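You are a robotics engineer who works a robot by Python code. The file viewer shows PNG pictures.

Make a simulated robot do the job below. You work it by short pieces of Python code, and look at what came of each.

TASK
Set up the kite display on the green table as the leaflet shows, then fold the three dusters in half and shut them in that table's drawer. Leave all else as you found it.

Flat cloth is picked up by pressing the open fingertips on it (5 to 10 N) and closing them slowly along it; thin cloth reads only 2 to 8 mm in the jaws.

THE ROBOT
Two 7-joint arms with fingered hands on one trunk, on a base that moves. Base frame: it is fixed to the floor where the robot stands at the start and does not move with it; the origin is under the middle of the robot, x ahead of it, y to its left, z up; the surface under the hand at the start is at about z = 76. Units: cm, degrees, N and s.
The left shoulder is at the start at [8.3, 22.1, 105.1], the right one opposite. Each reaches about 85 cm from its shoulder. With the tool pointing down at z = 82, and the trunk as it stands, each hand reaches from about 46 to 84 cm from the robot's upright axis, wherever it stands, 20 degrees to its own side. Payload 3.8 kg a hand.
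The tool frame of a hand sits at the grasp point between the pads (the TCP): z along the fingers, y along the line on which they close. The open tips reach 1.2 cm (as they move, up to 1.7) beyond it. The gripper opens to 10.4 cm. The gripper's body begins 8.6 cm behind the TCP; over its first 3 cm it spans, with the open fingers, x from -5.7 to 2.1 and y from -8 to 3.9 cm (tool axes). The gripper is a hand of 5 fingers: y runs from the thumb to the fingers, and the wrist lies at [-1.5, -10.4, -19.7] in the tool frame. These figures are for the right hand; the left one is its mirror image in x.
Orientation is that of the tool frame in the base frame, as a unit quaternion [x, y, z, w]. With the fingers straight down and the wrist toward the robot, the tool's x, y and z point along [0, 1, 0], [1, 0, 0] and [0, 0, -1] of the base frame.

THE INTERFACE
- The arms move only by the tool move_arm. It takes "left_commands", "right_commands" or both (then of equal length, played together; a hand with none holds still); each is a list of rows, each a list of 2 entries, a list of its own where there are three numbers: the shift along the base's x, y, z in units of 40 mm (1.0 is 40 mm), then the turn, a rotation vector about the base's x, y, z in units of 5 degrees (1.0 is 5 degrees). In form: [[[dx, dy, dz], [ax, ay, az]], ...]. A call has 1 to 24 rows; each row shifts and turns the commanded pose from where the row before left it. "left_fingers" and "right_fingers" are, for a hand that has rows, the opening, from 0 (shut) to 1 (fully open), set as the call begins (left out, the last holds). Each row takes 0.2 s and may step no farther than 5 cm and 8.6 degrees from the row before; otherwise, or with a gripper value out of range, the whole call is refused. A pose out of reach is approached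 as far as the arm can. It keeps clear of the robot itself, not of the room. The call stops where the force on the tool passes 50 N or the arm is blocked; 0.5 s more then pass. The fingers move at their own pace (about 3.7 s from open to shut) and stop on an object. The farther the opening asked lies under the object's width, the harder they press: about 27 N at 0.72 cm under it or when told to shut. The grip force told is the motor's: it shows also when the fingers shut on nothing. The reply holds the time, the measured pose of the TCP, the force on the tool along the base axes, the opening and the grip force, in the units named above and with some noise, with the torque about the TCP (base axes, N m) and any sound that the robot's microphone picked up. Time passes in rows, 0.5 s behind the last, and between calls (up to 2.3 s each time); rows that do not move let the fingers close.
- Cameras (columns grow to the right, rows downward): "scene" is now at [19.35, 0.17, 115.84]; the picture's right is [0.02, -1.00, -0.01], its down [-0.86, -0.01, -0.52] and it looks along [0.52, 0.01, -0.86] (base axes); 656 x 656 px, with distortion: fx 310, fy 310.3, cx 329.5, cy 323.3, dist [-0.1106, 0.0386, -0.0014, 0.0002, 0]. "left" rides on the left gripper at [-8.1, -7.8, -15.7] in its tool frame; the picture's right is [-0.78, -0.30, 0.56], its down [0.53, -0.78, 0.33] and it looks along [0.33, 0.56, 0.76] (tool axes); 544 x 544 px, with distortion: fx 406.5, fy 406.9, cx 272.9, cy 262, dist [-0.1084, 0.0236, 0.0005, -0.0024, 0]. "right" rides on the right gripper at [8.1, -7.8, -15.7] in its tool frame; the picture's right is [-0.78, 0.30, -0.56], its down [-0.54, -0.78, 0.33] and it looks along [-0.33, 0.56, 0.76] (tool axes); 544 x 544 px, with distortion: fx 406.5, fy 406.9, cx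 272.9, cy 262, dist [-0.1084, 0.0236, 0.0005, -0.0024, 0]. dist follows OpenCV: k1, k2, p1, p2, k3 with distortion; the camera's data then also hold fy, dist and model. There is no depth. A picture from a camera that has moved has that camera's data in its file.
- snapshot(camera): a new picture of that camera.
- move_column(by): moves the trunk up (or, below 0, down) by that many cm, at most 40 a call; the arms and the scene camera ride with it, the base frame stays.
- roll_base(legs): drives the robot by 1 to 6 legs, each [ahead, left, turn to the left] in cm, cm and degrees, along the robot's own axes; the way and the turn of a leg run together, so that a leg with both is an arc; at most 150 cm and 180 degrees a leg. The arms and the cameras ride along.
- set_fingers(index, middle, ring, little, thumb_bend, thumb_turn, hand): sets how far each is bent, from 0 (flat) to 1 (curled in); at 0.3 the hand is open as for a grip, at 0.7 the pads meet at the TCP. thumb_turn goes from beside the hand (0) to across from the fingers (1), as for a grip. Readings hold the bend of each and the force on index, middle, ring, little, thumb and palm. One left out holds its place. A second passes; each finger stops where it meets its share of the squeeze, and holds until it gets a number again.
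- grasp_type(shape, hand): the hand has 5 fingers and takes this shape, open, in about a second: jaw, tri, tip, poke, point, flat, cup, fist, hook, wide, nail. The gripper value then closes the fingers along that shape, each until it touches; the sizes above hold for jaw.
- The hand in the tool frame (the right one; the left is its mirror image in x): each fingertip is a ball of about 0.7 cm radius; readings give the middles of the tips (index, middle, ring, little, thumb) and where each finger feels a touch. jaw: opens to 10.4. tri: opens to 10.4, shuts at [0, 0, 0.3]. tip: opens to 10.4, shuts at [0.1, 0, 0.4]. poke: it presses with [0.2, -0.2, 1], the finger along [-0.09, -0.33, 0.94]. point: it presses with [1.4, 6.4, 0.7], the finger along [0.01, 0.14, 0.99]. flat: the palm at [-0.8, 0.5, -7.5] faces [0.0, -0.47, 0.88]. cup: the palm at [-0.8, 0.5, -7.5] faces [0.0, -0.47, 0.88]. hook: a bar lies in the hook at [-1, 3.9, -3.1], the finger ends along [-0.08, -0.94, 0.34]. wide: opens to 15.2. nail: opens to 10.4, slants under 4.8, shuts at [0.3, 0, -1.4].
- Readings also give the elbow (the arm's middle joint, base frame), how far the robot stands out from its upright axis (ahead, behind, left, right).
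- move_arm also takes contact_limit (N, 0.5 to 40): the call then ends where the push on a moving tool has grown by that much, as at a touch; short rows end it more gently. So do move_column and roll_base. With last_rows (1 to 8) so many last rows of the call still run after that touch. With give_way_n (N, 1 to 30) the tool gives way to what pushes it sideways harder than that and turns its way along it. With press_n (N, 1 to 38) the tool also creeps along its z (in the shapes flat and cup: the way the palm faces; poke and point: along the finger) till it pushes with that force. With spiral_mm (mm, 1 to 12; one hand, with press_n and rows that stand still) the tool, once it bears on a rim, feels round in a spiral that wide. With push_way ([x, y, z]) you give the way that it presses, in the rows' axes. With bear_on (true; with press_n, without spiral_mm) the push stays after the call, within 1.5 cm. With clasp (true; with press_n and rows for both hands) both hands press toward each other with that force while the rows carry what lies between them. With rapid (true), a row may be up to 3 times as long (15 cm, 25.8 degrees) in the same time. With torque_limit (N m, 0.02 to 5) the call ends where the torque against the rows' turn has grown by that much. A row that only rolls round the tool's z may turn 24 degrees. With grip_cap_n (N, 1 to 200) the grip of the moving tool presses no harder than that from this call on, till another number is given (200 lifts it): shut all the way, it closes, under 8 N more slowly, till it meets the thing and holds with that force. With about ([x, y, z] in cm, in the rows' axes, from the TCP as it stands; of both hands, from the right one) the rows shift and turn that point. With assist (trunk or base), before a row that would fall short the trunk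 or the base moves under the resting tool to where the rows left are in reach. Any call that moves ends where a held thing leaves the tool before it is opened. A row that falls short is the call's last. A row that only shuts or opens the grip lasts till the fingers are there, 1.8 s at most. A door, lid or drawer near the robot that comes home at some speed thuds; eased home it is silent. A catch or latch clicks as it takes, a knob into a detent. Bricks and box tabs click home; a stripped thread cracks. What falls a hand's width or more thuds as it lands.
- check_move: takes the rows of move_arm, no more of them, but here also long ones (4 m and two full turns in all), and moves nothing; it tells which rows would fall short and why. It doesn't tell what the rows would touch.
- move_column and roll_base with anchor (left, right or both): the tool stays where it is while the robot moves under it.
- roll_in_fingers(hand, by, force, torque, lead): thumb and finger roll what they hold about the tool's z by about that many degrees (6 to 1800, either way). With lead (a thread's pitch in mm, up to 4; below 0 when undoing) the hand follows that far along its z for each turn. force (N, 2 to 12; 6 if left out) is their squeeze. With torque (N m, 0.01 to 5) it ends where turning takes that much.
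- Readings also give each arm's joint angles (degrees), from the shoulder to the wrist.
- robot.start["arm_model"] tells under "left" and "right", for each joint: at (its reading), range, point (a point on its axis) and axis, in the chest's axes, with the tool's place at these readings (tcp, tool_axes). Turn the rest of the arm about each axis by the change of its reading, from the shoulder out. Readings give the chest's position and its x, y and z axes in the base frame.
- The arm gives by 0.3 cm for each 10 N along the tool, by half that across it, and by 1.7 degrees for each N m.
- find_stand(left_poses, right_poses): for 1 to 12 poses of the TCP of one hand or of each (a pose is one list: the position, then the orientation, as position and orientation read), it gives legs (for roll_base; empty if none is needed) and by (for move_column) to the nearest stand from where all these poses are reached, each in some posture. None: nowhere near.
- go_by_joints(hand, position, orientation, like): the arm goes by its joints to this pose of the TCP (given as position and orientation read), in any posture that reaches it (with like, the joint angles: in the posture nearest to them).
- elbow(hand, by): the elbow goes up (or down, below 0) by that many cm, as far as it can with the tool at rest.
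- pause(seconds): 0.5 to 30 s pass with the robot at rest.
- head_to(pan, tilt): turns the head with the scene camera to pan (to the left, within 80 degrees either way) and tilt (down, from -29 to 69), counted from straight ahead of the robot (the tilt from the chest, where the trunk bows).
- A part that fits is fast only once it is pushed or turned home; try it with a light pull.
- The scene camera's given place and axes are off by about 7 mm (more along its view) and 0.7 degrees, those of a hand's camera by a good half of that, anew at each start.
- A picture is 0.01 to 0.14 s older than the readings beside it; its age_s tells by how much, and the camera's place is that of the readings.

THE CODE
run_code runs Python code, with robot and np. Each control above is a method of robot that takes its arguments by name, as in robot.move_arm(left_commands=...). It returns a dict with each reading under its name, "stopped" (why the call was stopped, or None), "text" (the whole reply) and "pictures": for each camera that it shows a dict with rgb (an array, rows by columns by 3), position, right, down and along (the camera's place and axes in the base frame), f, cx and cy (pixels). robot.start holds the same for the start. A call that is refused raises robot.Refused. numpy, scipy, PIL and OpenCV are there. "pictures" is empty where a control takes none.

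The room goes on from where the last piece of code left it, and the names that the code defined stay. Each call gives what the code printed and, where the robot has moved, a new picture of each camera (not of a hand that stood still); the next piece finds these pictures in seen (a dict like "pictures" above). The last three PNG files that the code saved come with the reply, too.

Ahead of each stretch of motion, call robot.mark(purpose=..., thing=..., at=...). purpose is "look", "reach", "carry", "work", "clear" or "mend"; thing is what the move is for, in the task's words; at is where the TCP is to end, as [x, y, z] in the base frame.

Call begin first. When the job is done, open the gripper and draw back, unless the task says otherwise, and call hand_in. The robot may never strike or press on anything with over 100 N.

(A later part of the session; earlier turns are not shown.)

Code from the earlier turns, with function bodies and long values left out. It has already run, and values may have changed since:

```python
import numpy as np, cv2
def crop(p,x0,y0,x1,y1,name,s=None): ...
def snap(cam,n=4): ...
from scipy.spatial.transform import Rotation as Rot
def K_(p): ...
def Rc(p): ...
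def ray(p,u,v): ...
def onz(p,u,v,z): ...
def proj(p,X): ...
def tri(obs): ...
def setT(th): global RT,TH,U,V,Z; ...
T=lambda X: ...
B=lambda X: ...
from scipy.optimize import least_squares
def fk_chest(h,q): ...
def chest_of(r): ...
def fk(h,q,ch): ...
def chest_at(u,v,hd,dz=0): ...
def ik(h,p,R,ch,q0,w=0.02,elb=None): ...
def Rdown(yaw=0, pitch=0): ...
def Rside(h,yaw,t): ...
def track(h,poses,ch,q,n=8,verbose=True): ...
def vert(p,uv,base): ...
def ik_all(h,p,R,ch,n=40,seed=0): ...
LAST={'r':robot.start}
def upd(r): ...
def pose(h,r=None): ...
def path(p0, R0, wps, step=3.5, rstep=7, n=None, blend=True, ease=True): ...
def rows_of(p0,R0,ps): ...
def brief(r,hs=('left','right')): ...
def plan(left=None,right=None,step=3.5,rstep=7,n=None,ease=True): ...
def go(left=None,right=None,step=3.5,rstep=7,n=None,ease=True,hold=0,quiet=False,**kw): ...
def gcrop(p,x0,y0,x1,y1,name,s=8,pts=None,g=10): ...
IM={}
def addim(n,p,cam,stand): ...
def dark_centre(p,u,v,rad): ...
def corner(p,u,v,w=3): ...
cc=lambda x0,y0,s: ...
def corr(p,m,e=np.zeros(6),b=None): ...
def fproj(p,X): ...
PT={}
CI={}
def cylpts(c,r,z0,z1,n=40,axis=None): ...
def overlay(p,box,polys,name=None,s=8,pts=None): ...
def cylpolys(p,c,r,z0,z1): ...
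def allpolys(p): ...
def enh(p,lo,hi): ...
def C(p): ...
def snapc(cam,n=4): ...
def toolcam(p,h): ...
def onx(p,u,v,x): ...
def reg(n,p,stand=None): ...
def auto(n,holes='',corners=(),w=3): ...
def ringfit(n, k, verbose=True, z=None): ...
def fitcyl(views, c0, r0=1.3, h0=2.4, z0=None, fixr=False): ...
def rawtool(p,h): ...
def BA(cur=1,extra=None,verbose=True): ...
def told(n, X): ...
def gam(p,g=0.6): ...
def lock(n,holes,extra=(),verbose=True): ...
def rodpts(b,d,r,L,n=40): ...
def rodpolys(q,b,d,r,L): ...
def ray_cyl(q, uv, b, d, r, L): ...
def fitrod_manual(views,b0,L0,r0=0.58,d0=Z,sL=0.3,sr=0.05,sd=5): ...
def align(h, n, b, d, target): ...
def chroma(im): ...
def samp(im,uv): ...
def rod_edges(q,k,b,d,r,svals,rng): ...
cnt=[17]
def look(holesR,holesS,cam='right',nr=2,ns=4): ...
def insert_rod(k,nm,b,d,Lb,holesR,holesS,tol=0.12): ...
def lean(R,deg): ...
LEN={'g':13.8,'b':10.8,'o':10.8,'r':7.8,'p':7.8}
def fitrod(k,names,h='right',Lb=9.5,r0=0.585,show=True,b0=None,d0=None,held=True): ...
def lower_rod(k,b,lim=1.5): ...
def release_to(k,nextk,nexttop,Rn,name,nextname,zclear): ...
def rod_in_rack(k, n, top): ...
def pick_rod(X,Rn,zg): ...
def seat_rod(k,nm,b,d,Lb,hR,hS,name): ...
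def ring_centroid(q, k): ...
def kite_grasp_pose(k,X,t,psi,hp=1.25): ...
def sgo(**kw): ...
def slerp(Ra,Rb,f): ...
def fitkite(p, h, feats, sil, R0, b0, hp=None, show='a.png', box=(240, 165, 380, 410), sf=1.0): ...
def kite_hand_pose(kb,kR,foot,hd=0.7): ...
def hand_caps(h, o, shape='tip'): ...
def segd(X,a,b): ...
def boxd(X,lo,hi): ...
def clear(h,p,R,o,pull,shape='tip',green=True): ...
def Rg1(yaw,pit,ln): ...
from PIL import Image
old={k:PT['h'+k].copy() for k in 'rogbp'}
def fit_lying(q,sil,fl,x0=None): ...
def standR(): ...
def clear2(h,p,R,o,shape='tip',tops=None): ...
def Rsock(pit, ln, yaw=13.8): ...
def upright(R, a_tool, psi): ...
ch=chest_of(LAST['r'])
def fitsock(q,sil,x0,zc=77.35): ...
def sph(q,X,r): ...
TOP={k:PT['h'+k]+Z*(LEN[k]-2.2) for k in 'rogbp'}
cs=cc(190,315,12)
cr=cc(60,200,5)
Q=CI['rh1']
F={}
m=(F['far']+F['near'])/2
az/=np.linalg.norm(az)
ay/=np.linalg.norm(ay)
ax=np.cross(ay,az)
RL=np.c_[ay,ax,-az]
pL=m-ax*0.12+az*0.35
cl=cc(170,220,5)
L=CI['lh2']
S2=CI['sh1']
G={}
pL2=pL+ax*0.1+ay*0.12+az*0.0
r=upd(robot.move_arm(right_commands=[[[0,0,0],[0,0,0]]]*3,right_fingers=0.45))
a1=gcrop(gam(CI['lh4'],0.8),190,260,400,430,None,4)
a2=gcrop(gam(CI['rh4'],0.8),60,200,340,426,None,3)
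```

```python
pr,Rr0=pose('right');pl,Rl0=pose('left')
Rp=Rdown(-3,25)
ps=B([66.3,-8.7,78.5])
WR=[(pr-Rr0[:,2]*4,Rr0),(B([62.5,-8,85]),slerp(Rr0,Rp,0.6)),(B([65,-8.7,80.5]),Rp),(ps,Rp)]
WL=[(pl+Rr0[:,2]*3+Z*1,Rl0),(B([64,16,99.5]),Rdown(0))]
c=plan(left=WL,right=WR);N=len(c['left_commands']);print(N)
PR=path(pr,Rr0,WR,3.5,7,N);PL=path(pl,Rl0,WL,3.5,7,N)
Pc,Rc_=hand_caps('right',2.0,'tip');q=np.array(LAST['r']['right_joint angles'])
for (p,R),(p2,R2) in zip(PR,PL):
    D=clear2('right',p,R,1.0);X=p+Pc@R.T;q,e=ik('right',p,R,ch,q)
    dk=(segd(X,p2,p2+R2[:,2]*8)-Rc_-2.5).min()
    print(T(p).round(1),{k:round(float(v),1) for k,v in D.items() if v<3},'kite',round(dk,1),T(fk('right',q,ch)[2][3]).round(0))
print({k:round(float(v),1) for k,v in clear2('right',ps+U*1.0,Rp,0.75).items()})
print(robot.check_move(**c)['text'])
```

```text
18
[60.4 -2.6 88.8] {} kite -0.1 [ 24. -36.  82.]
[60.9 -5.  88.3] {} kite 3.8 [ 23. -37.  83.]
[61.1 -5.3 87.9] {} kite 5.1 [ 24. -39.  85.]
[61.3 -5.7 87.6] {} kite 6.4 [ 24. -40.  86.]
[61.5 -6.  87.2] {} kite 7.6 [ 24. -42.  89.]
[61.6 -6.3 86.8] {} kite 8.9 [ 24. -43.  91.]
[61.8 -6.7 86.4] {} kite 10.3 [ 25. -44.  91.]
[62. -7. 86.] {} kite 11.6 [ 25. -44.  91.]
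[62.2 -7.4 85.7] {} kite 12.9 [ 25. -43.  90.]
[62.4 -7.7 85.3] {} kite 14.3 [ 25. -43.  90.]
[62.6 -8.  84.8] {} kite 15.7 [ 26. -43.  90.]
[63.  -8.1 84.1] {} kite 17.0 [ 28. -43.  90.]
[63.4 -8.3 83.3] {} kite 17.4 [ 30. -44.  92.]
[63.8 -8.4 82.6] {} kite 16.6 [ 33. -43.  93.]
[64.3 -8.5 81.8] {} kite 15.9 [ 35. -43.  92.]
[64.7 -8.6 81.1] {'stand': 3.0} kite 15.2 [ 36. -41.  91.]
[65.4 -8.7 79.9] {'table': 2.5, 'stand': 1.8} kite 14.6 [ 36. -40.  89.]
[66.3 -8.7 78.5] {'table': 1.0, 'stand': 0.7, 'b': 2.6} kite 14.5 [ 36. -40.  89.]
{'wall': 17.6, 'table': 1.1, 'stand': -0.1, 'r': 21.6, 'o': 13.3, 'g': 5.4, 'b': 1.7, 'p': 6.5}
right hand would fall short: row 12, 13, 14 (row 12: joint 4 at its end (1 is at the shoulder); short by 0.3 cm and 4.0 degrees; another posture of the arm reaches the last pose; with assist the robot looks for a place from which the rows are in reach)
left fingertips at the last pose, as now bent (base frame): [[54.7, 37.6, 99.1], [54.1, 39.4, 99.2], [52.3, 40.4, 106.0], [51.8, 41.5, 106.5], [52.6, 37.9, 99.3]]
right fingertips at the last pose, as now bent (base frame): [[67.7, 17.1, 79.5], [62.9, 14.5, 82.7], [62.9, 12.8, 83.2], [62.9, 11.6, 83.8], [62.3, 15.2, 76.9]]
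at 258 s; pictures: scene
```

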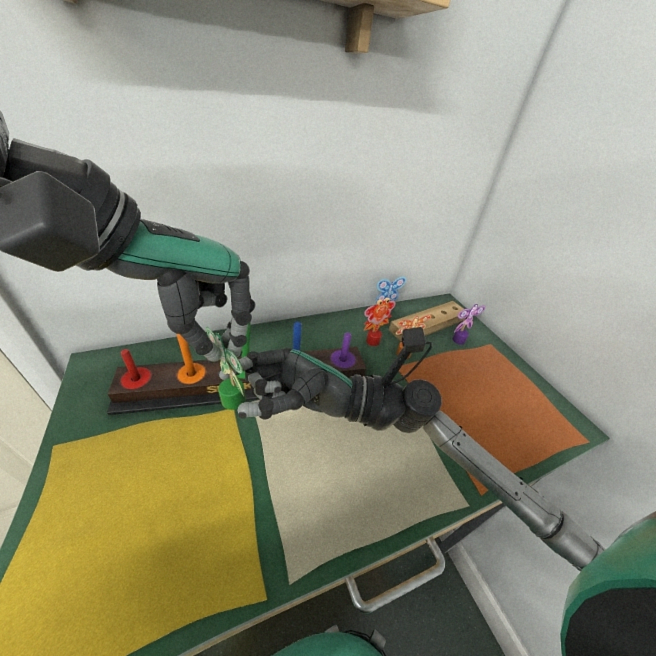

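```python
Rp=Rdown(-3,20)
ps=B([66.4,-8.7,78.45])
Rm=slerp(Rr0,Rdown(-3,5),0.6)
WR=[(pr-Rr0[:,2]*4,Rr0),(B([64.5,-7.5,84]),Rm),(B([65.6,-8.7,80.5]),Rdown(-3,15)),(ps,Rp)]
c=plan(left=WL,right=WR);N=len(c['left_commands']);print(N)
PR=path(pr,Rr0,WR,3.5,7,N)
print(min(min(clear2('right',p,R,1.0).values()) for p,R in PR[:-1]),[ {k:round(float(v),1) for k,v in clear2('right',p,R,1.0).items() if v<2} for p,R in PR[8:]])
print({k:round(float(v),1) for k,v in clear2('right',ps+U*1.0,Rp,0.75).items()})
t=robot.check_move(**c)['text'];print(t)
if t.startswith('every row'):
    robot.mark(purpose='mend',thing='stand',at=[float(x) for x in B([72.3,-8.7,78.45])])
    r=upd(robot.move_arm(**{k:v[:4] for k,v in c.items()}))
    if not r['stopped']:
        r=upd(robot.move_arm(**{k:v[4:] for k,v in c.items()},right_fingers=0.0,grip_cap_n=5))
    brief(r);print(r['left_fingertips'],r['right_fingertips'])
```

```text
18
1.2766809235970298 [{}, {}, {}, {}, {}, {}, {}, {}, {'stand': 1.3}, {'table': 1.0, 'stand': 0.6}]
{'wall': 17.2, 'table': 1.1, 'stand': -0.2, 'r': 21.3, 'o': 13.0, 'g': 5.1, 'b': 1.3, 'p': 6.1}
every row is in reach
left fingertips at the last pose, as now bent (base frame): [[54.7, 37.6, 99.1], [54.1, 39.4, 99.2], [52.3, 40.4, 106.0], [51.8, 41.5, 106.5], [52.6, 37.9, 99.3]]
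right fingertips at the last pose, as now bent (base frame): [[67.9, 17.2, 79.2], [63.4, 14.7, 82.9], [63.4, 13.1, 83.4], [63.4, 11.9, 84.0], [62.3, 15.2, 77.1]]
t 262.5 stopped: None
  * left_touch [[-0.86, 0.14, 0.58], [0.82, 0.33, 0.44], None, None, [-0.13, -0.46, 0.36]]
  * left joints allow a turn about the tool's z of [210.0, -140.0]
  * right joints allow a turn about the tool's z of [80.0, -260.0]
  left T [63.99 15.96 99.58] F(T) [-0.72  0.07 -0.3 ] M [0.03, -0.12, 0.01] w 0.02 g 5.3 ff [3.8, 2.2, 0.0, 0.0, 6.1, 0.0] 
     q [142.9, 48.8, -103.7, 123.7, 83.8, -77.1, 72.8] elb [ 39.16  47.02 118.1 ]
  right T [66.35 -8.63 78.44] F(T) [-0.06  0.13  0.  ] M [-0.02, -0.02, -0.02] w 0.0 g 5.3 ff [0.1, 0.0, 0.0, 0.0, 0.1, 0.0] 
     q [38.9, 51.2, -50.1, 136.8, -1.7, -83.4, 69.6] elb [ 36.49 -38.89  87.89]
[[-0.97, 0.66, 0.5], [0.93, 0.82, 0.45], [2.51, -0.47, -6.41], [3.65, -0.57, -6.84], [-0.12, -1.12, 0.33]] [[0.11, 0.36, 0.42], [-0.79, -0.36, -5.27], [-2.52, -0.58, -6.03], [-3.53, -0.69, -6.62], [-0.03, -0.85, 0.31]]
at 262 s; pictures: scene, right, left
```

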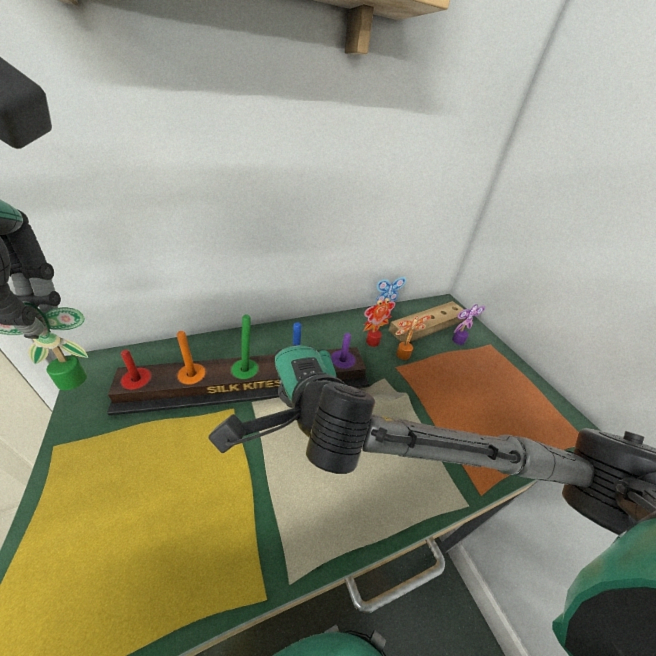

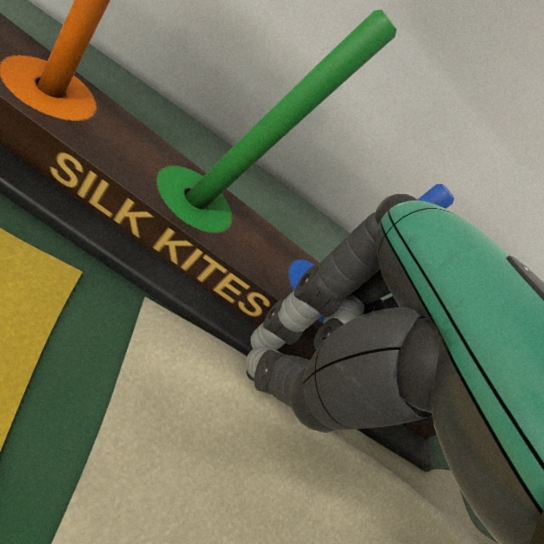

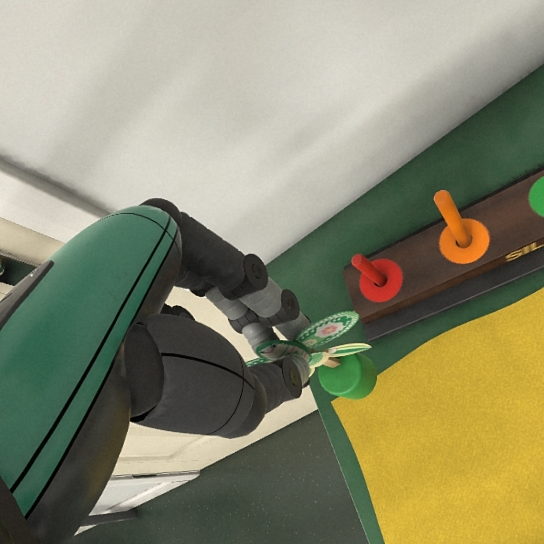

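```python
r=sgo(right=[(B([67.8,-8.7,78.45]),Rdown(-3,25)),(B([72.2,-8.7,78.45]),Rdown(0,28))],n=12,contact_limit=16)
print(r['right_fingertips'])
cnt[0]+=1;s=f's{cnt[0]}';a=f'r{cnt[0]}';l=f'l{cnt[0]}'
reg(s,snapc('scene',5));reg(a,snapc('right',2));reg(l,snapc('left',2))
gcrop(CI[s],100,280,440,430,'s.png',s=5,g=20,pts=fproj(CI[s],np.array([old[k] for k in 'rogbp'])));
```

```text
t 265.6 stopped: None
  * left_touch [[-0.97, 0.17, 0.46], [0.94, 0.29, 0.39], None, None, [-0.11, -0.47, 0.28]]
  * right_touch [[0.47, 0.13, 0.32], None, None, None, None]
  * right joints allow a turn about the tool's z of [100.0, -270.0]
  right T [71.98 -8.72 78.72] F(T) [-7.73  0.03  3.4 ] M [-0.01, -0.03, 0.0] w 0.0 g 5.3 ff [13.0, 0.1, 0.0, 0.0, 0.1, 0.0] 
     q [41.1, 50.8, -50.8, 128.4, -7.2, -70.9, 70.6] elb [ 37.24 -38.64  87.99]
[[0.33, -0.2, 0.16], [-0.8, -0.36, -4.8], [-2.54, -0.68, -5.56], [-3.6, -0.83, -6.22], [-0.2, -1.13, 0.44]]
at 266 s; pictures: scene, right, s.png
```

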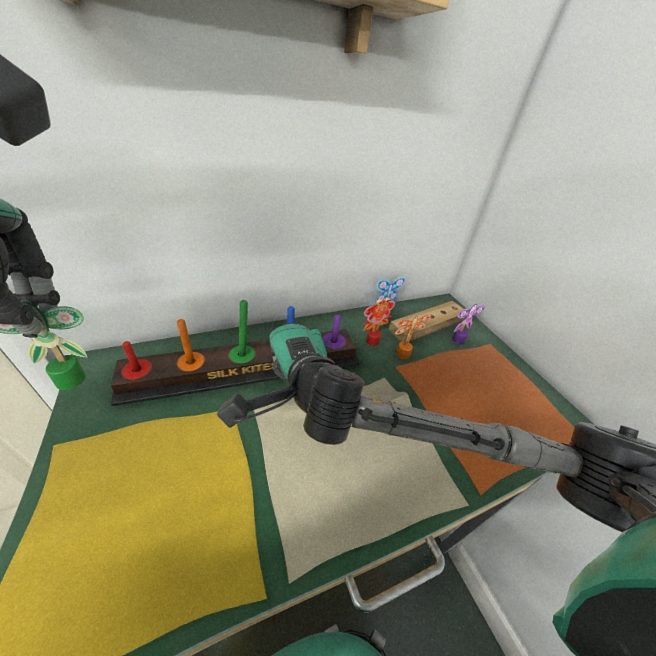

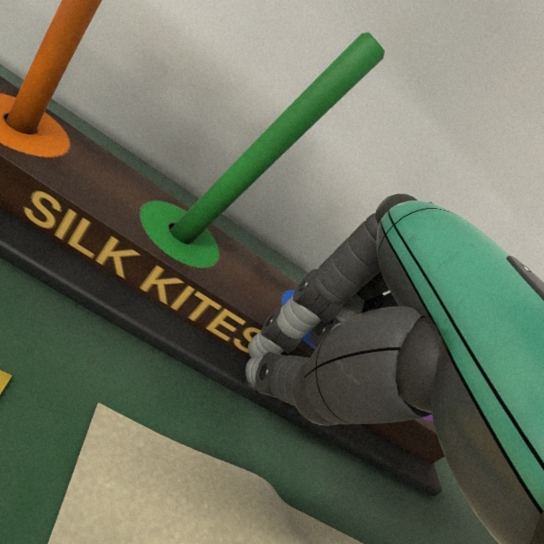

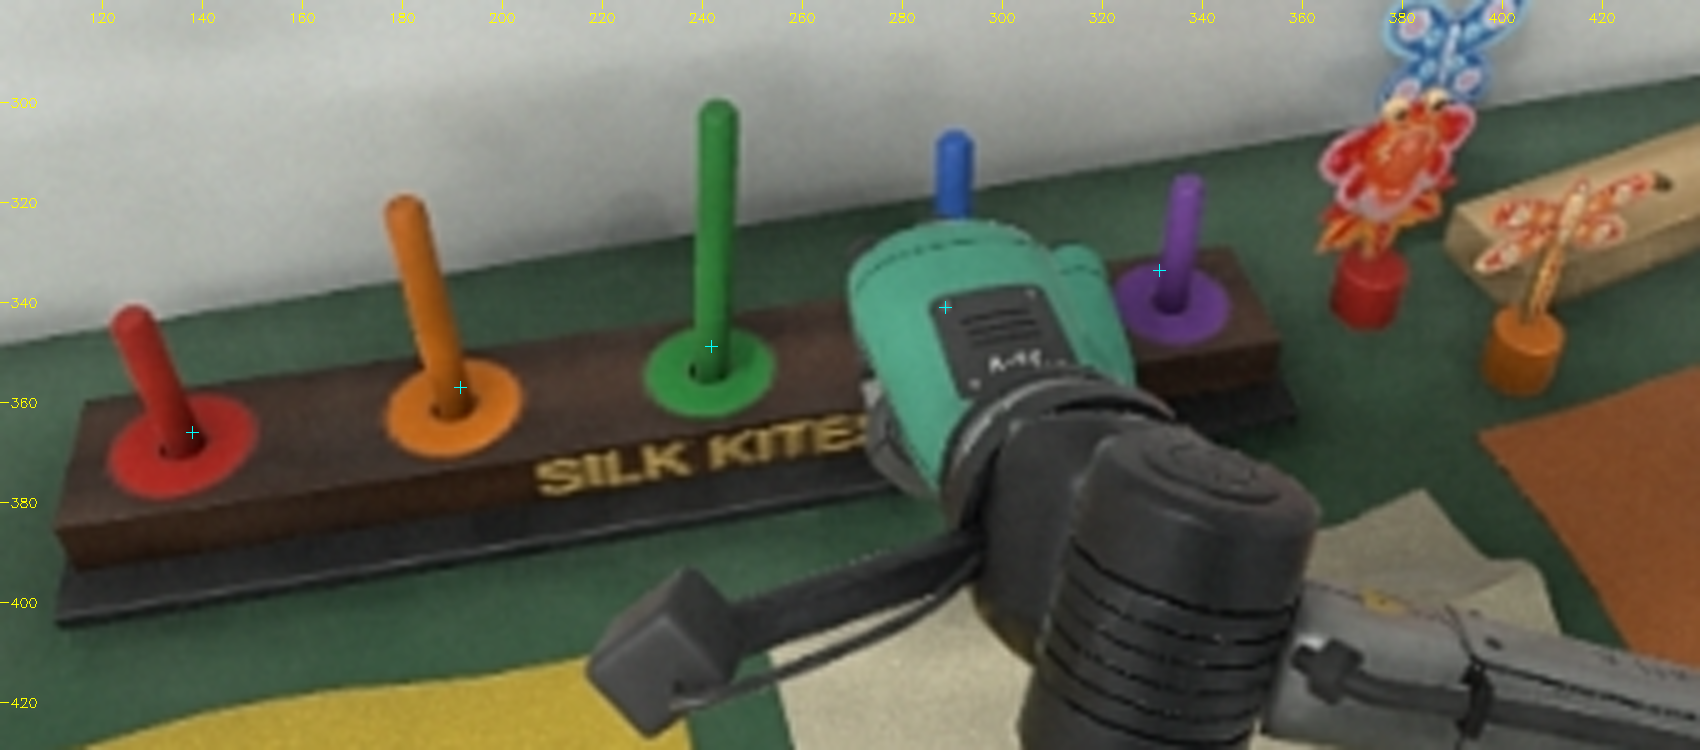

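```python
pr,Rr0=pose('right')
r=go(right=[(pr+U*0.9,Rr0)],n=3,quiet=True)
pr,Rr0=pose('right')
robot.mark(purpose='carry',thing='green kite',at=[float(x) for x in B([76,-3,100])])
WR=[(pr-U*2.2+Z*0.8,Rr0),(B([68.5,-12,84.5]),Rdown(0,20)),(B([67,-27,94]),Rdown(2,5))]
WL=[(B([74,2.5,102.5]),Rdown(0))]
c=plan(left=WL,right=WR);N=len(c['left_commands']);print(N)
for k in 'rogbp': PT['h'+k]=old[k]-U*0.3;TOP[k]=PT['h'+k]+Z*(LEN[k]-2.2)
print([{k:round(float(v),1) for k,v in clear2('right',p,R,1.0).items() if v<3} for p,R in path(pr,Rr0,WR,3.5,7,N)])
r=sgo(left=WL,right=WR)
```

```text
9
[{'table': 1.7, 'stand': 0.7}, {}, {}, {}, {}, {}, {}, {}, {}]
t 269.5 stopped: None
  * left_touch [[-0.87, 0.2, 0.41], [0.69, 0.25, 0.34], None, None, [-0.06, -0.41, 0.46]]
  * left joints allow a turn about the tool's z of [120.0, -80.0]
  * right joints allow a turn about the tool's z of [50.0, -200.0]
  left T [ 73.98   2.48 102.5 ] F(T) [-0.52  0.31 -0.1 ] M [0.0, -0.08, -0.02] w 0.0 g 4.6 ff [3.8, 2.3, 0.1, 0.0, 6.0, 0.0] 
     q [136.8, 16.0, -100.7, 87.1, 86.4, -76.0, 69.2] elb [ 47.46  32.68 120.3 ]
  right T [ 67.29 -27.01  93.78] F(T) [-0.06  0.13 -0.3 ] M [0.0, -0.03, -0.02] w 0.0 g 2.8 ff [0.0, 0.0, 0.1, 0.0, 0.0, 0.1] 
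     q [47.6, 97.4, -21.8, 128.3, 75.4, -61.7, 42.4] elb [ 27.88 -47.09 109.13]
at 270 s; pictures: scene, right, left
```

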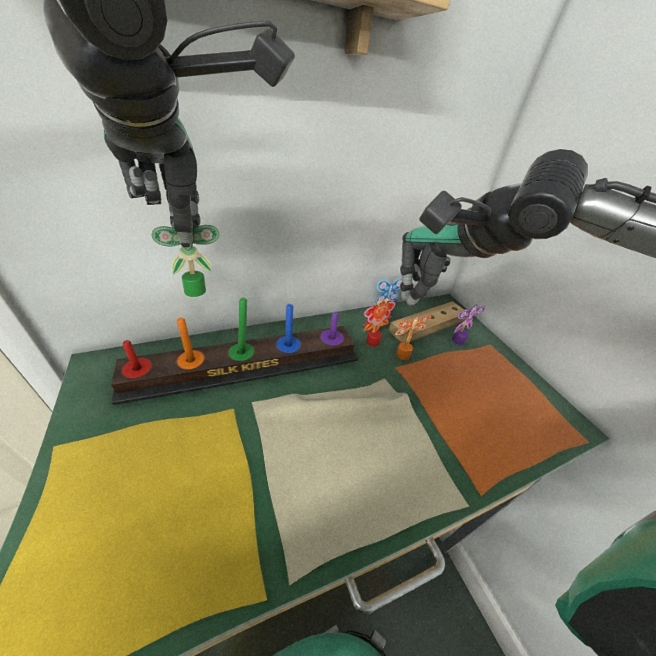

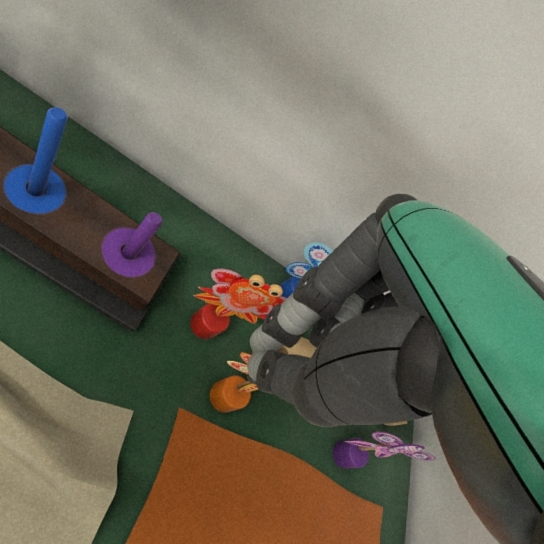

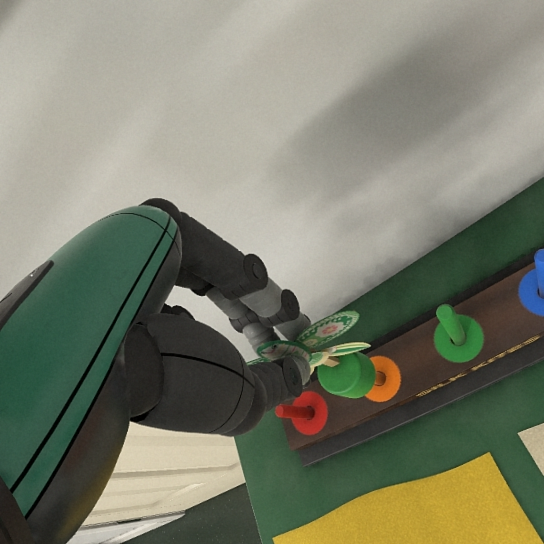

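```python
cnt[0]+=1;s=f's{cnt[0]}';a=f'r{cnt[0]}';l=f'l{cnt[0]}'
reg(s,snapc('scene',8));reg(a,snapc('right',3));reg(l,snapc('left',3));print(s,a,l)
S=CI[s]
px={'r':(136,367),'o':(190,359),'g':(240.5,351.5),'b':(288,344),'p':(332,337)}
for k in 'rogbp': PT['h'+k]=onz(S,*px[k],79.05)
for it in range(3):
  for k in 'rogbp':
    X,rr,n_=ring_centroid(S,k);PT['h'+k]=X
    if it==2: print(k,T(X),T(X-old[k]),round(rr,2),n_)
print(standR())
lock(l,'rogb');lock(a,'bp')
gcrop(gam(S,0.8),140,215,260,365,'s.png',8,g=10)
gcrop(gam(CI[l],0.8),290,285,500,415,'l.png',7,g=10);
```

```text
s50 r50 l50
r [76.75 14.2  79.05] [-0.02  0.24 -0.  ] 2.22 67
o [76.62  5.72 79.05] [-0.2   0.25 -0.  ] 2.22 65
g [76.48 -2.75 79.05] [-0.36  0.25 -0.  ] 2.22 67
b [ 76.37 -11.23  79.05] [-0.49  0.25 -0.  ] 2.21 62
p [ 76.25 -19.71  79.05] [-0.65  0.24 -0.  ] 2.23 65
-0.8455178220219148
l50 lock 4 [-0.02  0.18 -0.28] [ 0.22  0.12 -0.01] res 0.2044730008719853
r50 lock 2 [ 0.   -0.02 -0.06] [-0.04  0.    0.02] res 0.05261818250752981
at 270 s; pictures: s.png, l.png
```

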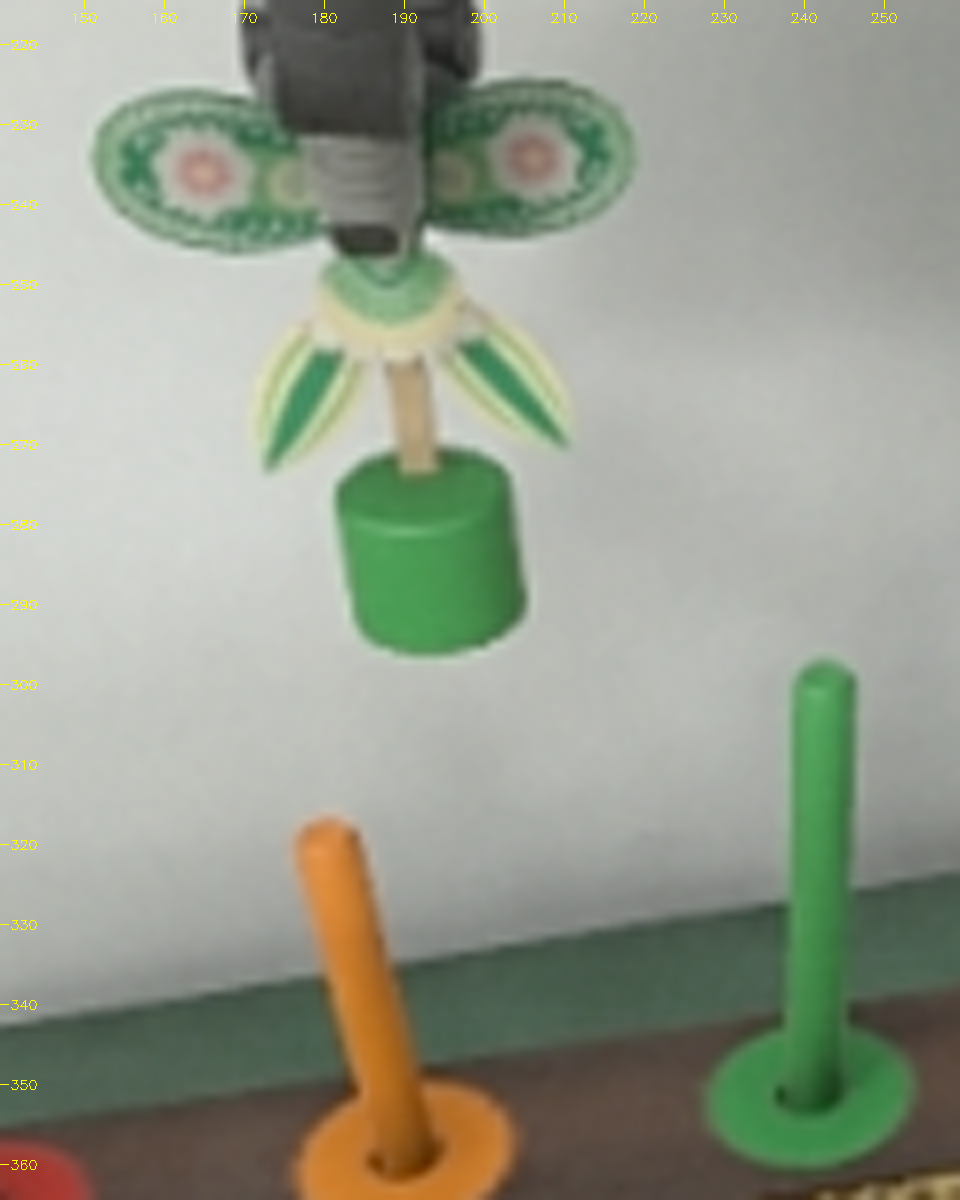

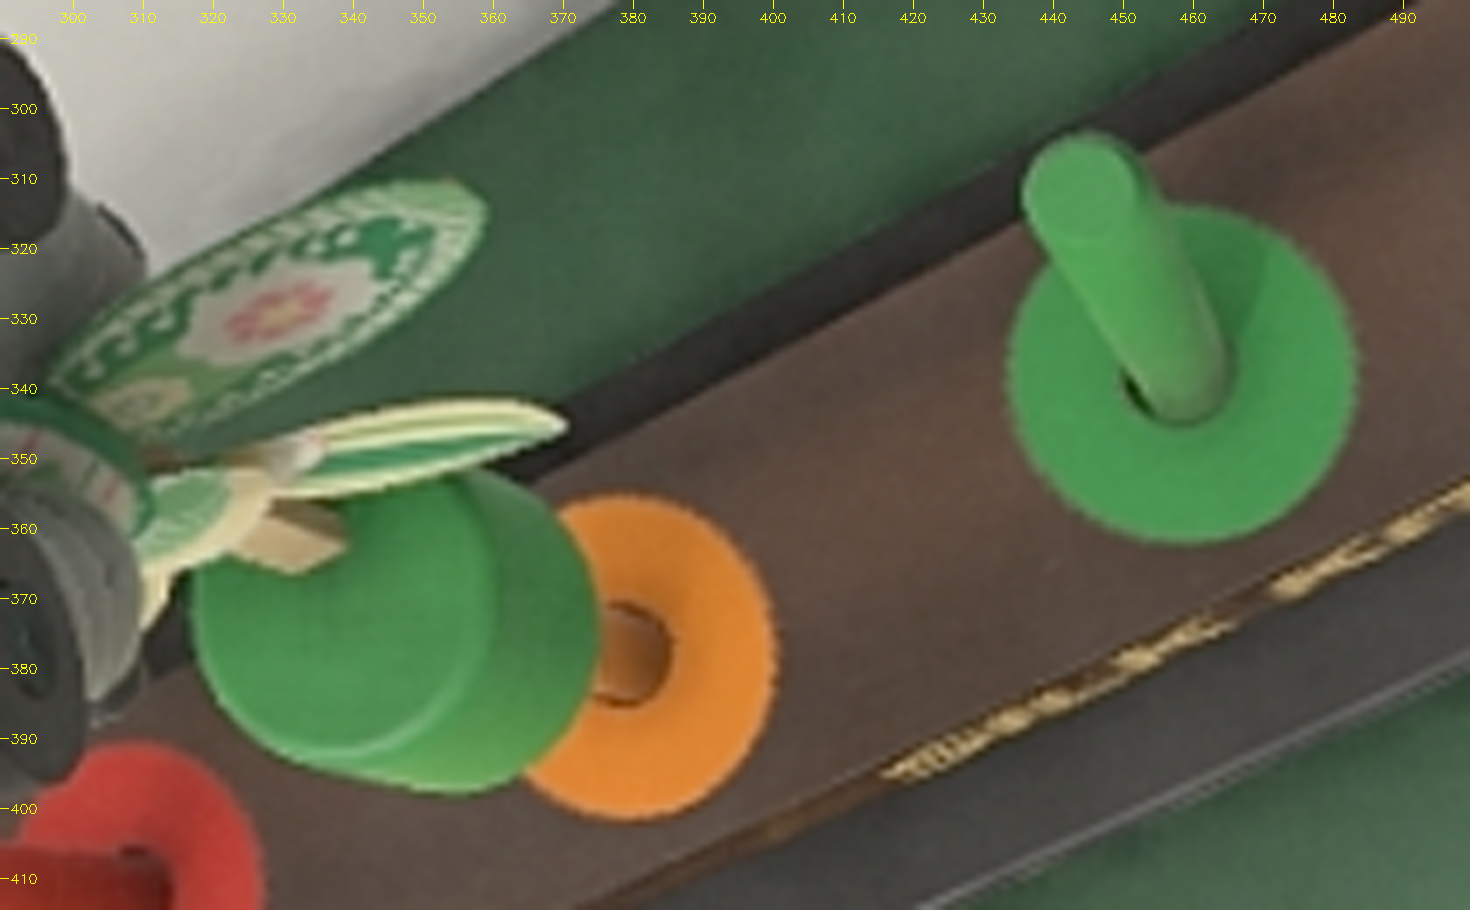

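```python
L=CI[l]
cs=cc(140,215,8);cl=cc(290,285,7)
gt,res=tri([(S,*cs(826,676)),(L,*cl(1083,188))]);print('top',T(gt),res,T(gt-PT['hg']))
silS=[cs(*p) for p in [(336,492),(345,472),(375,455),(460,449),(495,462),(511,485),(518,540),(526,600),(510,628),(470,650),(425,656),(385,648),(358,625),(348,570)]]
silL=[cl(*p) for p in [(193,620),(205,680),(250,735),(320,769),(390,785),(460,793),(520,770),(570,715),(598,630),(585,560),(555,510),(500,474)]]
def fitK(sils,feats,b0,R0=None,show=None):
    # sils: [(cam,pixels,sigma cm)], feats: [(cam,kite point,pixel,sigma px)]
    R0=RT if R0 is None else R0
    def un(x): return x[:3],Rot.from_rotvec(x[3:6]).as_matrix()@R0
    def f(x):
        b,R=un(x);res=[ray_cyl(q,px,b,R[:,2],1.4,2.2)/sg for q,px,sg in sils]
        res+=[(fproj(q,b+R@np.array(X,float))[0]-uv)/sg for q,X,uv,sg in feats]
        return np.concatenate(res+[x[3:6]/0.3])
    s=least_squares(f,np.r_[b0,0,0,0],loss='soft_l1');b,R=un(s.x)
    print('foot',T(b),'tilt',np.degrees(T(R[:,2]))[:2],'heading',np.degrees(np.arctan2(T(R[:,0])[1],T(R[:,0])[0])).round(1),'\nres',s.fun.round(1))
    return b,R
pl,Rl=pose('left')
feats=[(S,(0,2.35,7.67),cs(203,174),0.5),(S,(0,-2.35,7.67),cs(533,157),0.5),(L,(0,-2.35,7.67),cl(278,311),1.0),(S,(0.15,2.3,2.4),cs(268,472),1),(S,(0.15,-2.3,2.4),cs(568,447),1),(L,(0.15,-2.3,2.4),cl(567,426),2)]
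bG,RG=fitK([(S,silS,0.04),(L,silL,0.025)],feats,pl-Z*8)
print('in tool',Rl.T@(told(l,bG)-pl))
overlay(gam(S,0.8),(140,215,260,365),rodpolys(S,bG,RG[:,2],1.4,2.2),'s.png',7,pts=[bG+RG@np.array(f[1]) for f in feats]+[gt])
overlay(gam(L,0.8),(290,285,500,415),rodpolys(L,bG,RG[:,2],1.4,2.2),'l.png',6,pts=[bG+RG@np.array(f[1]) for f in feats]+[gt]);
```

```text
top [75.47 -3.76 90.7 ] [0.07 0.07] [-1.01 -1.01 11.65]
foot [73.59  2.61 94.41] tilt [-0.16 -1.64] heading 1.2 
res [-3.9 -1.5 -0.7 -0.4  0.1  1.4  1.2  1.4  1.5  2.1  1.7  0.3 -2.6 -3.7
  0.4  1.5  0.3  0.2  0.7  0.4 -1.1 -2.5 -1.6 -1.3 -0.2  0.1 -1.4  0.9
 -0.3  0.7  3.7 -0.7 -0.6  1.8 -0.7  1.7  0.3  0.8  0.1  0.   0.1]
in tool [-0.16 -0.37  7.84]
at 270 s; pictures: s.png, l.png
```

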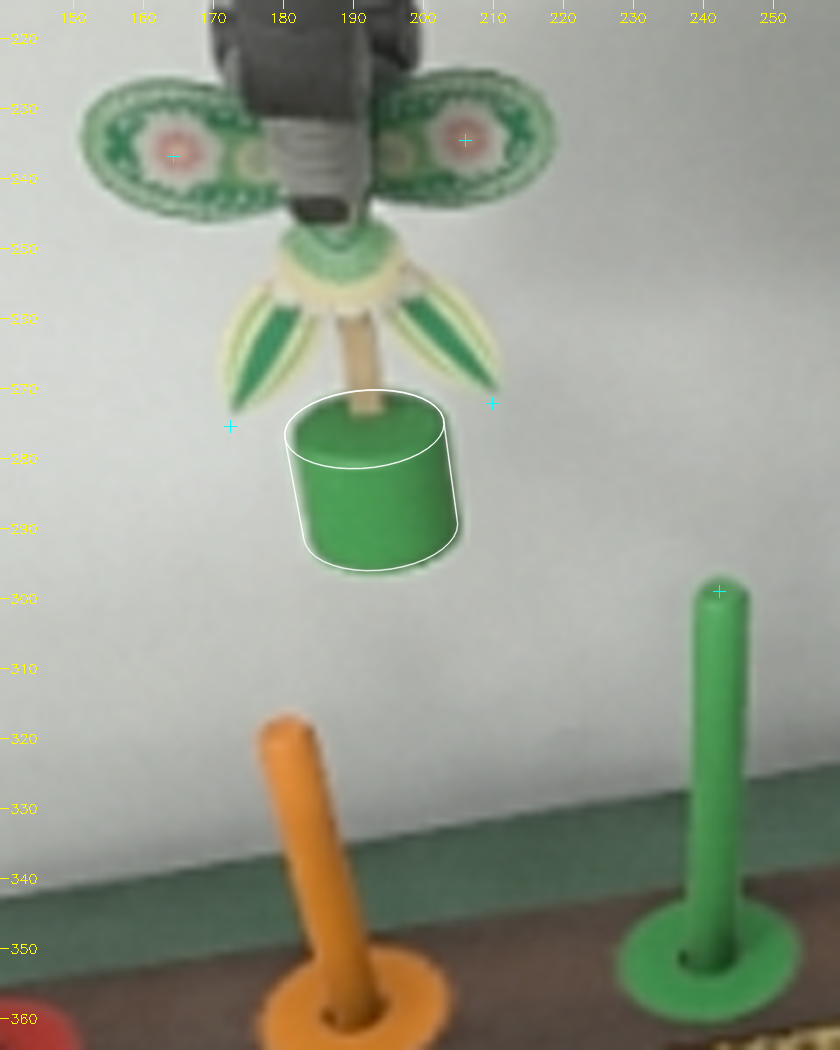

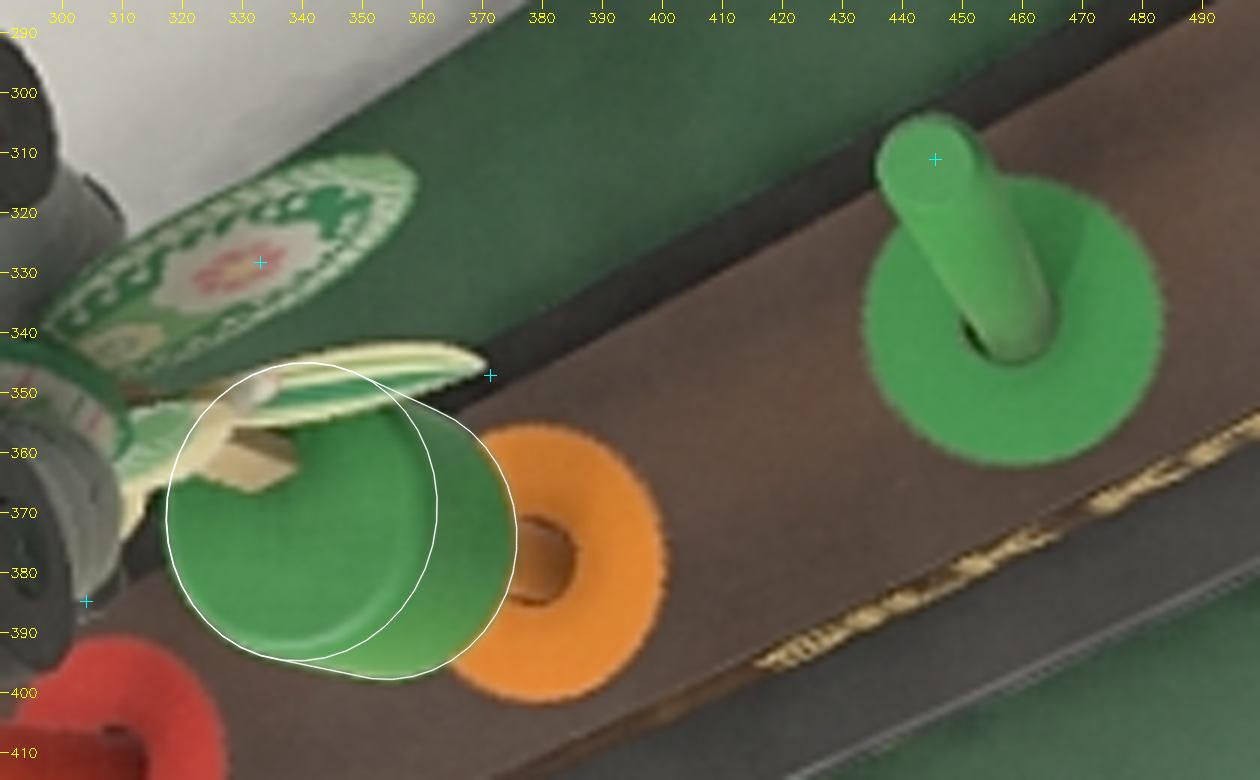

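```python
def alignK(h,n,b,R,target,heading=None):
    P_,R_=pose(h,IM[n]['p']['st']);bt=told(n,b)
    M=np.c_[[told(n,b+e)-bt for e in np.eye(3)]].T
    hd=standR() if heading is None else heading
    Rt=RT@Rot.from_euler('z',hd,degrees=True).as_matrix()
    Rk=M@Rt@R.T@M.T
    return told(n,target)+Rk@(P_-bt),Rk@R_
TOP['g']=gt
p1,R1=alignK('left',l,bG-V*0.04,RG,gt+Z*0.7)
print(T(p1),np.degrees(T(Rot.from_matrix(R1@Rl.T).as_rotvec())))
r=sgo(left=[(p1+Z*1.6+V*0.5,R1),(p1,R1)],step=2.0)
nm=look('og','rogbp',cam='left',nr=3,ns=8);L=CI[nm[0]];S=CI[nm[1]];print(nm)
gcrop(gam(S,0.8),215,265,275,365,'s.png',11,g=10)
gcrop(gam(L,0.8),300,330,430,440,'l.png',10,g=10);
```

```text
[75.9  -3.66 99.51] [-1.63  0.18 -2.09]
t 271.8 stopped: None
  * left_touch [[-0.93, 0.23, 0.46], [0.87, 0.28, 0.4], None, None, [-0.08, -0.45, 0.42]]
  * left joints allow a turn about the tool's z of [100.0, -60.0]
  left T [75.94 -3.64 99.51] F(T) [-0.34  0.24 -0.3 ] M [0.0, -0.06, 0.0] w 0.0 g 5.2 ff [3.8, 2.3, 0.1, 0.0, 5.9, 0.0] 
     q [132.5, 5.2, -101.7, 76.3, 85.5, -72.0, 69.2] elb [ 49.21  27.27 118.61]
l51 lock 2 [-0.09  0.19 -0.04] [ 0.07  0.09 -0.04] res 0.14104254339571298
ring b not found
ring p not found
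s51 lock 3 [ 0. -0.  0.] [-0.   -0.01 -0.  ] res 0.04105128164997041
['l51', 's51']
at 272 s; pictures: scene, left, s.png, l.png
```

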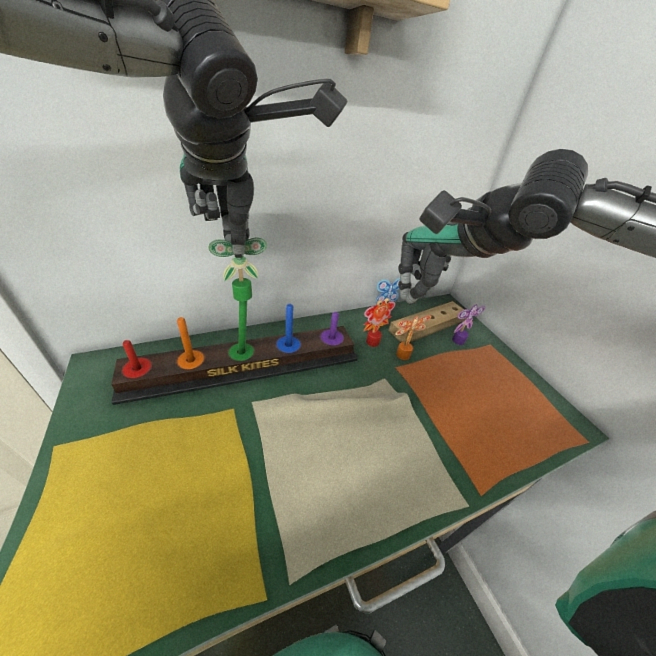

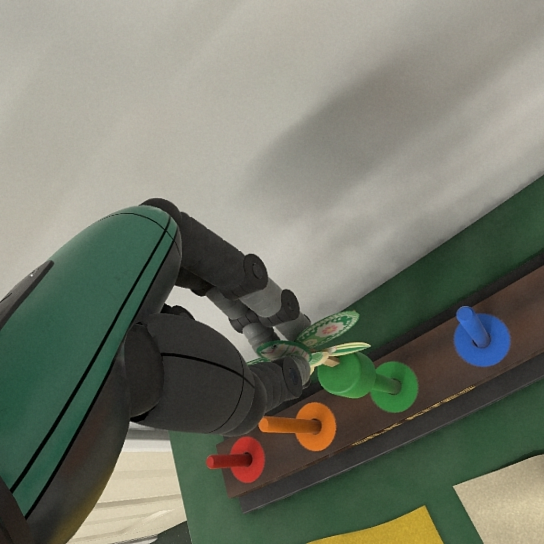

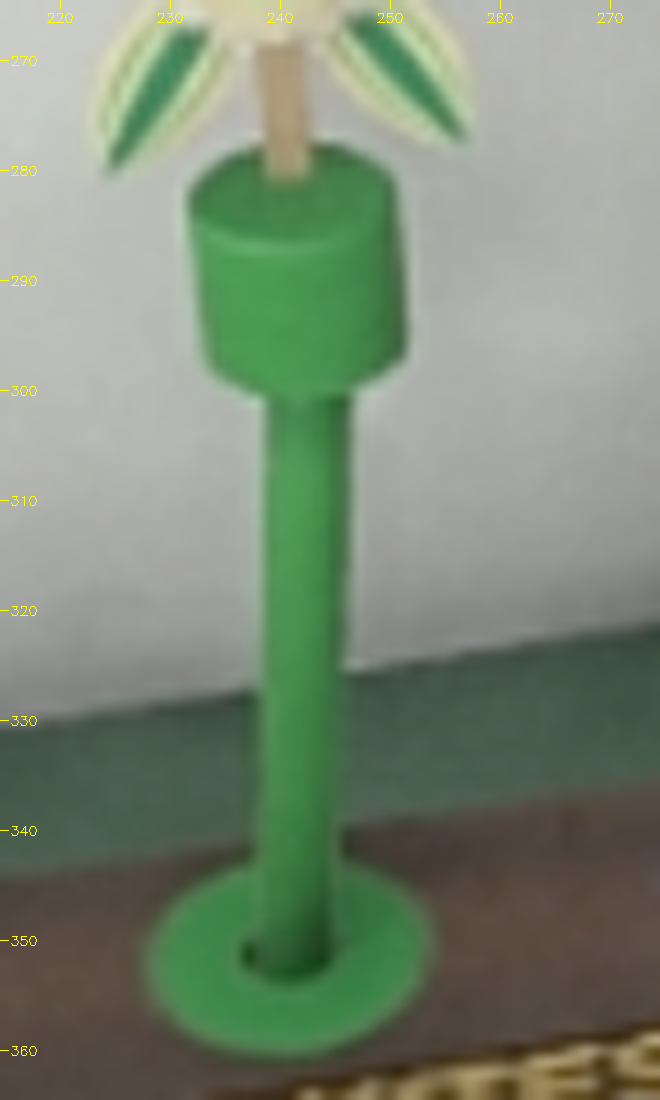

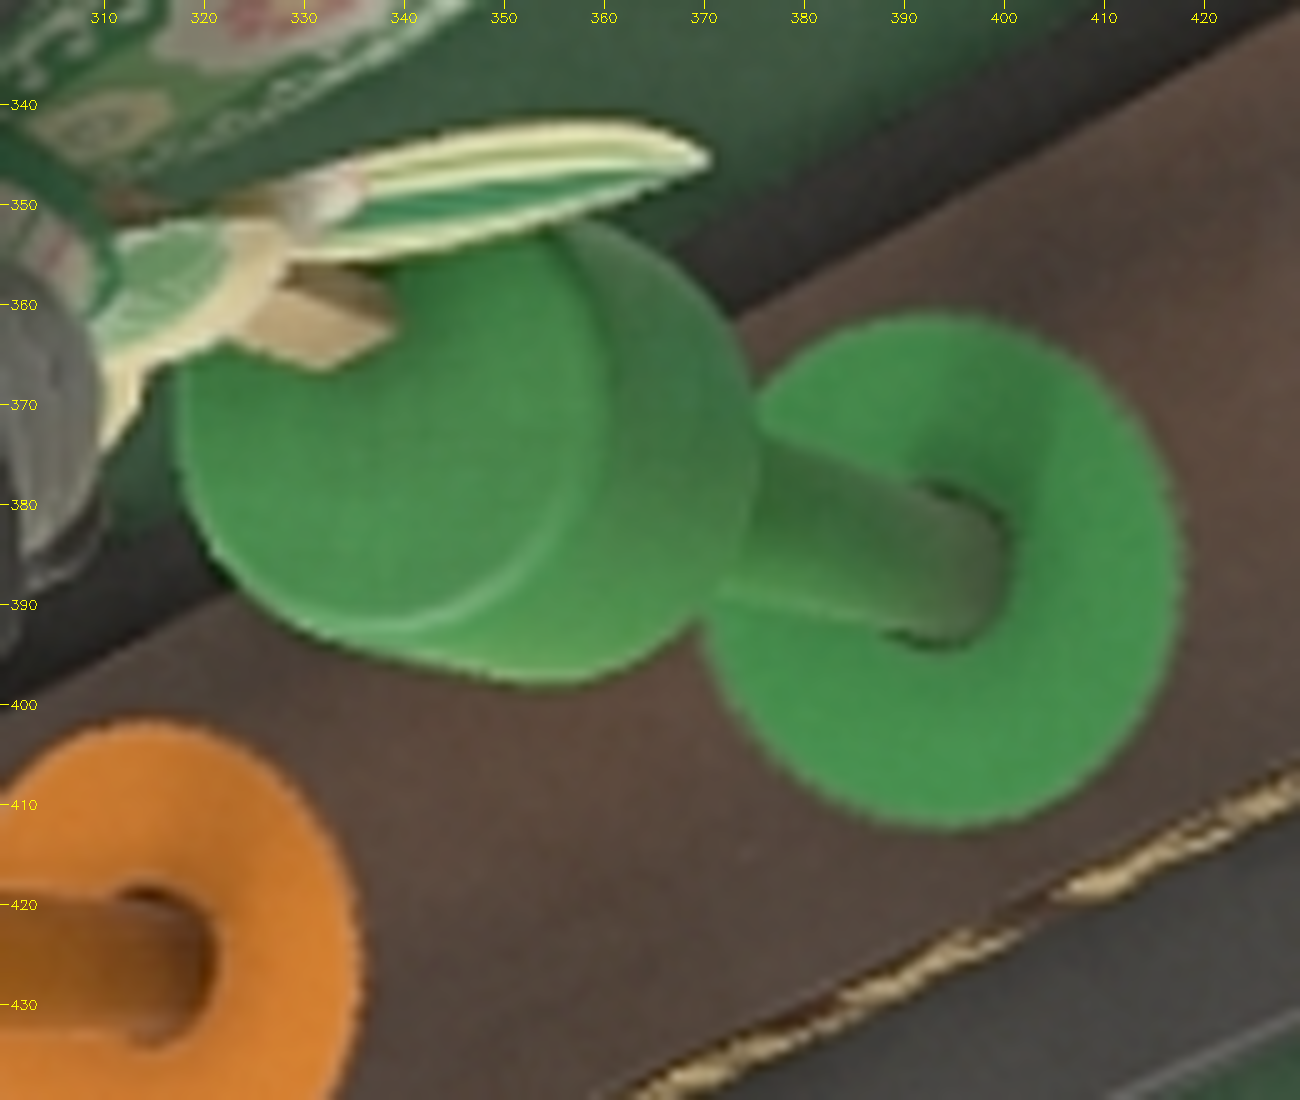

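```python
cs=cc(215,265,11);cl=cc(300,330,10)
silS=[cs(*p) for p in [(189,200),(200,178),(230,155),(330,144),(370,160),(396,188),(403,270),(409,350),(385,378),(235,385),(205,358),(197,280)]]
silL=[cl(*p) for p in [(176,410),(190,500),(240,585),(330,640),(450,672),(550,686),(650,655),(720,590),(757,470),(745,370),(690,280),(600,222)]]
def fitSock(sils,b0,d0):
    def un(x): d=d0+B([x[3],x[4],0]);return x[:3],d/np.linalg.norm(d)
    s=least_squares(lambda x:np.concatenate([ray_cyl(q,px,*un(x),1.4,2.2)/sg for q,px,sg in sils]+[x[3:]/0.015]),np.r_[b0,0,0],loss='soft_l1')
    b,d=un(s.x);print('socket foot',T(b),'tilt',np.degrees(T(d))[:2],s.fun.round(1));return b,d
def fitRodEdges(k,eds,top0):
    zt=PT['h'+k][2]+LEN[k]-2.2
    def un(x): t=np.array([x[0],x[1],zt]);b=np.array([x[2],x[3],79.05]);d=t-b;return t,b,d/np.linalg.norm(d)
    def f(x):
        t,b,d=un(x);res=[]
        for i,(q,px,sg) in enumerate(eds):
            for p in px:
                o,w=ray(q,*p);e1=np.cross(w,d);e1/=np.linalg.norm(e1);res.append((abs((o-b)@e1)-x[4+i])/sg)
        return np.r_[res,(x[2:4]-PT['h'+k][:2])/0.1,(x[4:]-0.585)/0.05]
    s=least_squares(f,np.r_[top0[:2],PT['h'+k][:2],[0.585]*len(eds)]);t,b,d=un(s.x);print('rod top',T(t),'off hole',T(t-PT['h'+k])[:2],'r',s.x[4:],s.fun.round(1));return t,d
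b1,d1=fitSock([(S,silS,0.04),(L,silL,0.025)],gt+Z*0.7,Z)
t1,dr=fitRodEdges('g',[(S,[cs(*p) for p in [(266,410),(263,550),(259,700),(258,820),(354,410),(349,550),(342,700),(336,820)]],0.04),(L,[cl(*p) for p in [(770,432),(900,473),(750,598),(880,630)]],0.04)],gt)
print('rod-socket',T(t1-b1),'first top - socket',T(gt-b1))
overlay(gam(S,0.8),(215,265,275,365),rodpolys(S,b1,d1,1.4,2.2)+rodpolys(S,t1-dr*11.6,dr,0.585,11.6),'s.png',9)
overlay(gam(L,0.8),(300,330,430,440),rodpolys(L,b1,d1,1.4,2.2)+rodpolys(L,t1-dr*11.6,dr,0.585,11.6),'l.png',8,pts=[b1,t1,gt]);
```

```text
socket foot [75.43 -3.72 91.45] tilt [ 0.03 -0.19] [-3.9 -3.5 -1.6 -0.3 -0.7  0.4  1.   3.   3.1 -0.4 -2.3 -3.8  1.9  1.7
  1.2 -0.4  0.6  0.1 -0.4 -0.2 -1.4 -1.1 -0.3  0.9  0.  -0.2]
rod top [75.33 -3.82 90.65] off hole [-1.15 -1.07] r [0.59 0.61] [ 0.1 -0.1  0.2 -0.3 -0.2  0.3  0.2 -0.1 -0.6  0.8 -0.5  0.7  0.  -0.6
  0.1  0.5]
rod-socket [-0.1  -0.11 -0.8 ] first top - socket [ 0.04 -0.05 -0.75]
at 272 s; pictures: s.png, l.png
```

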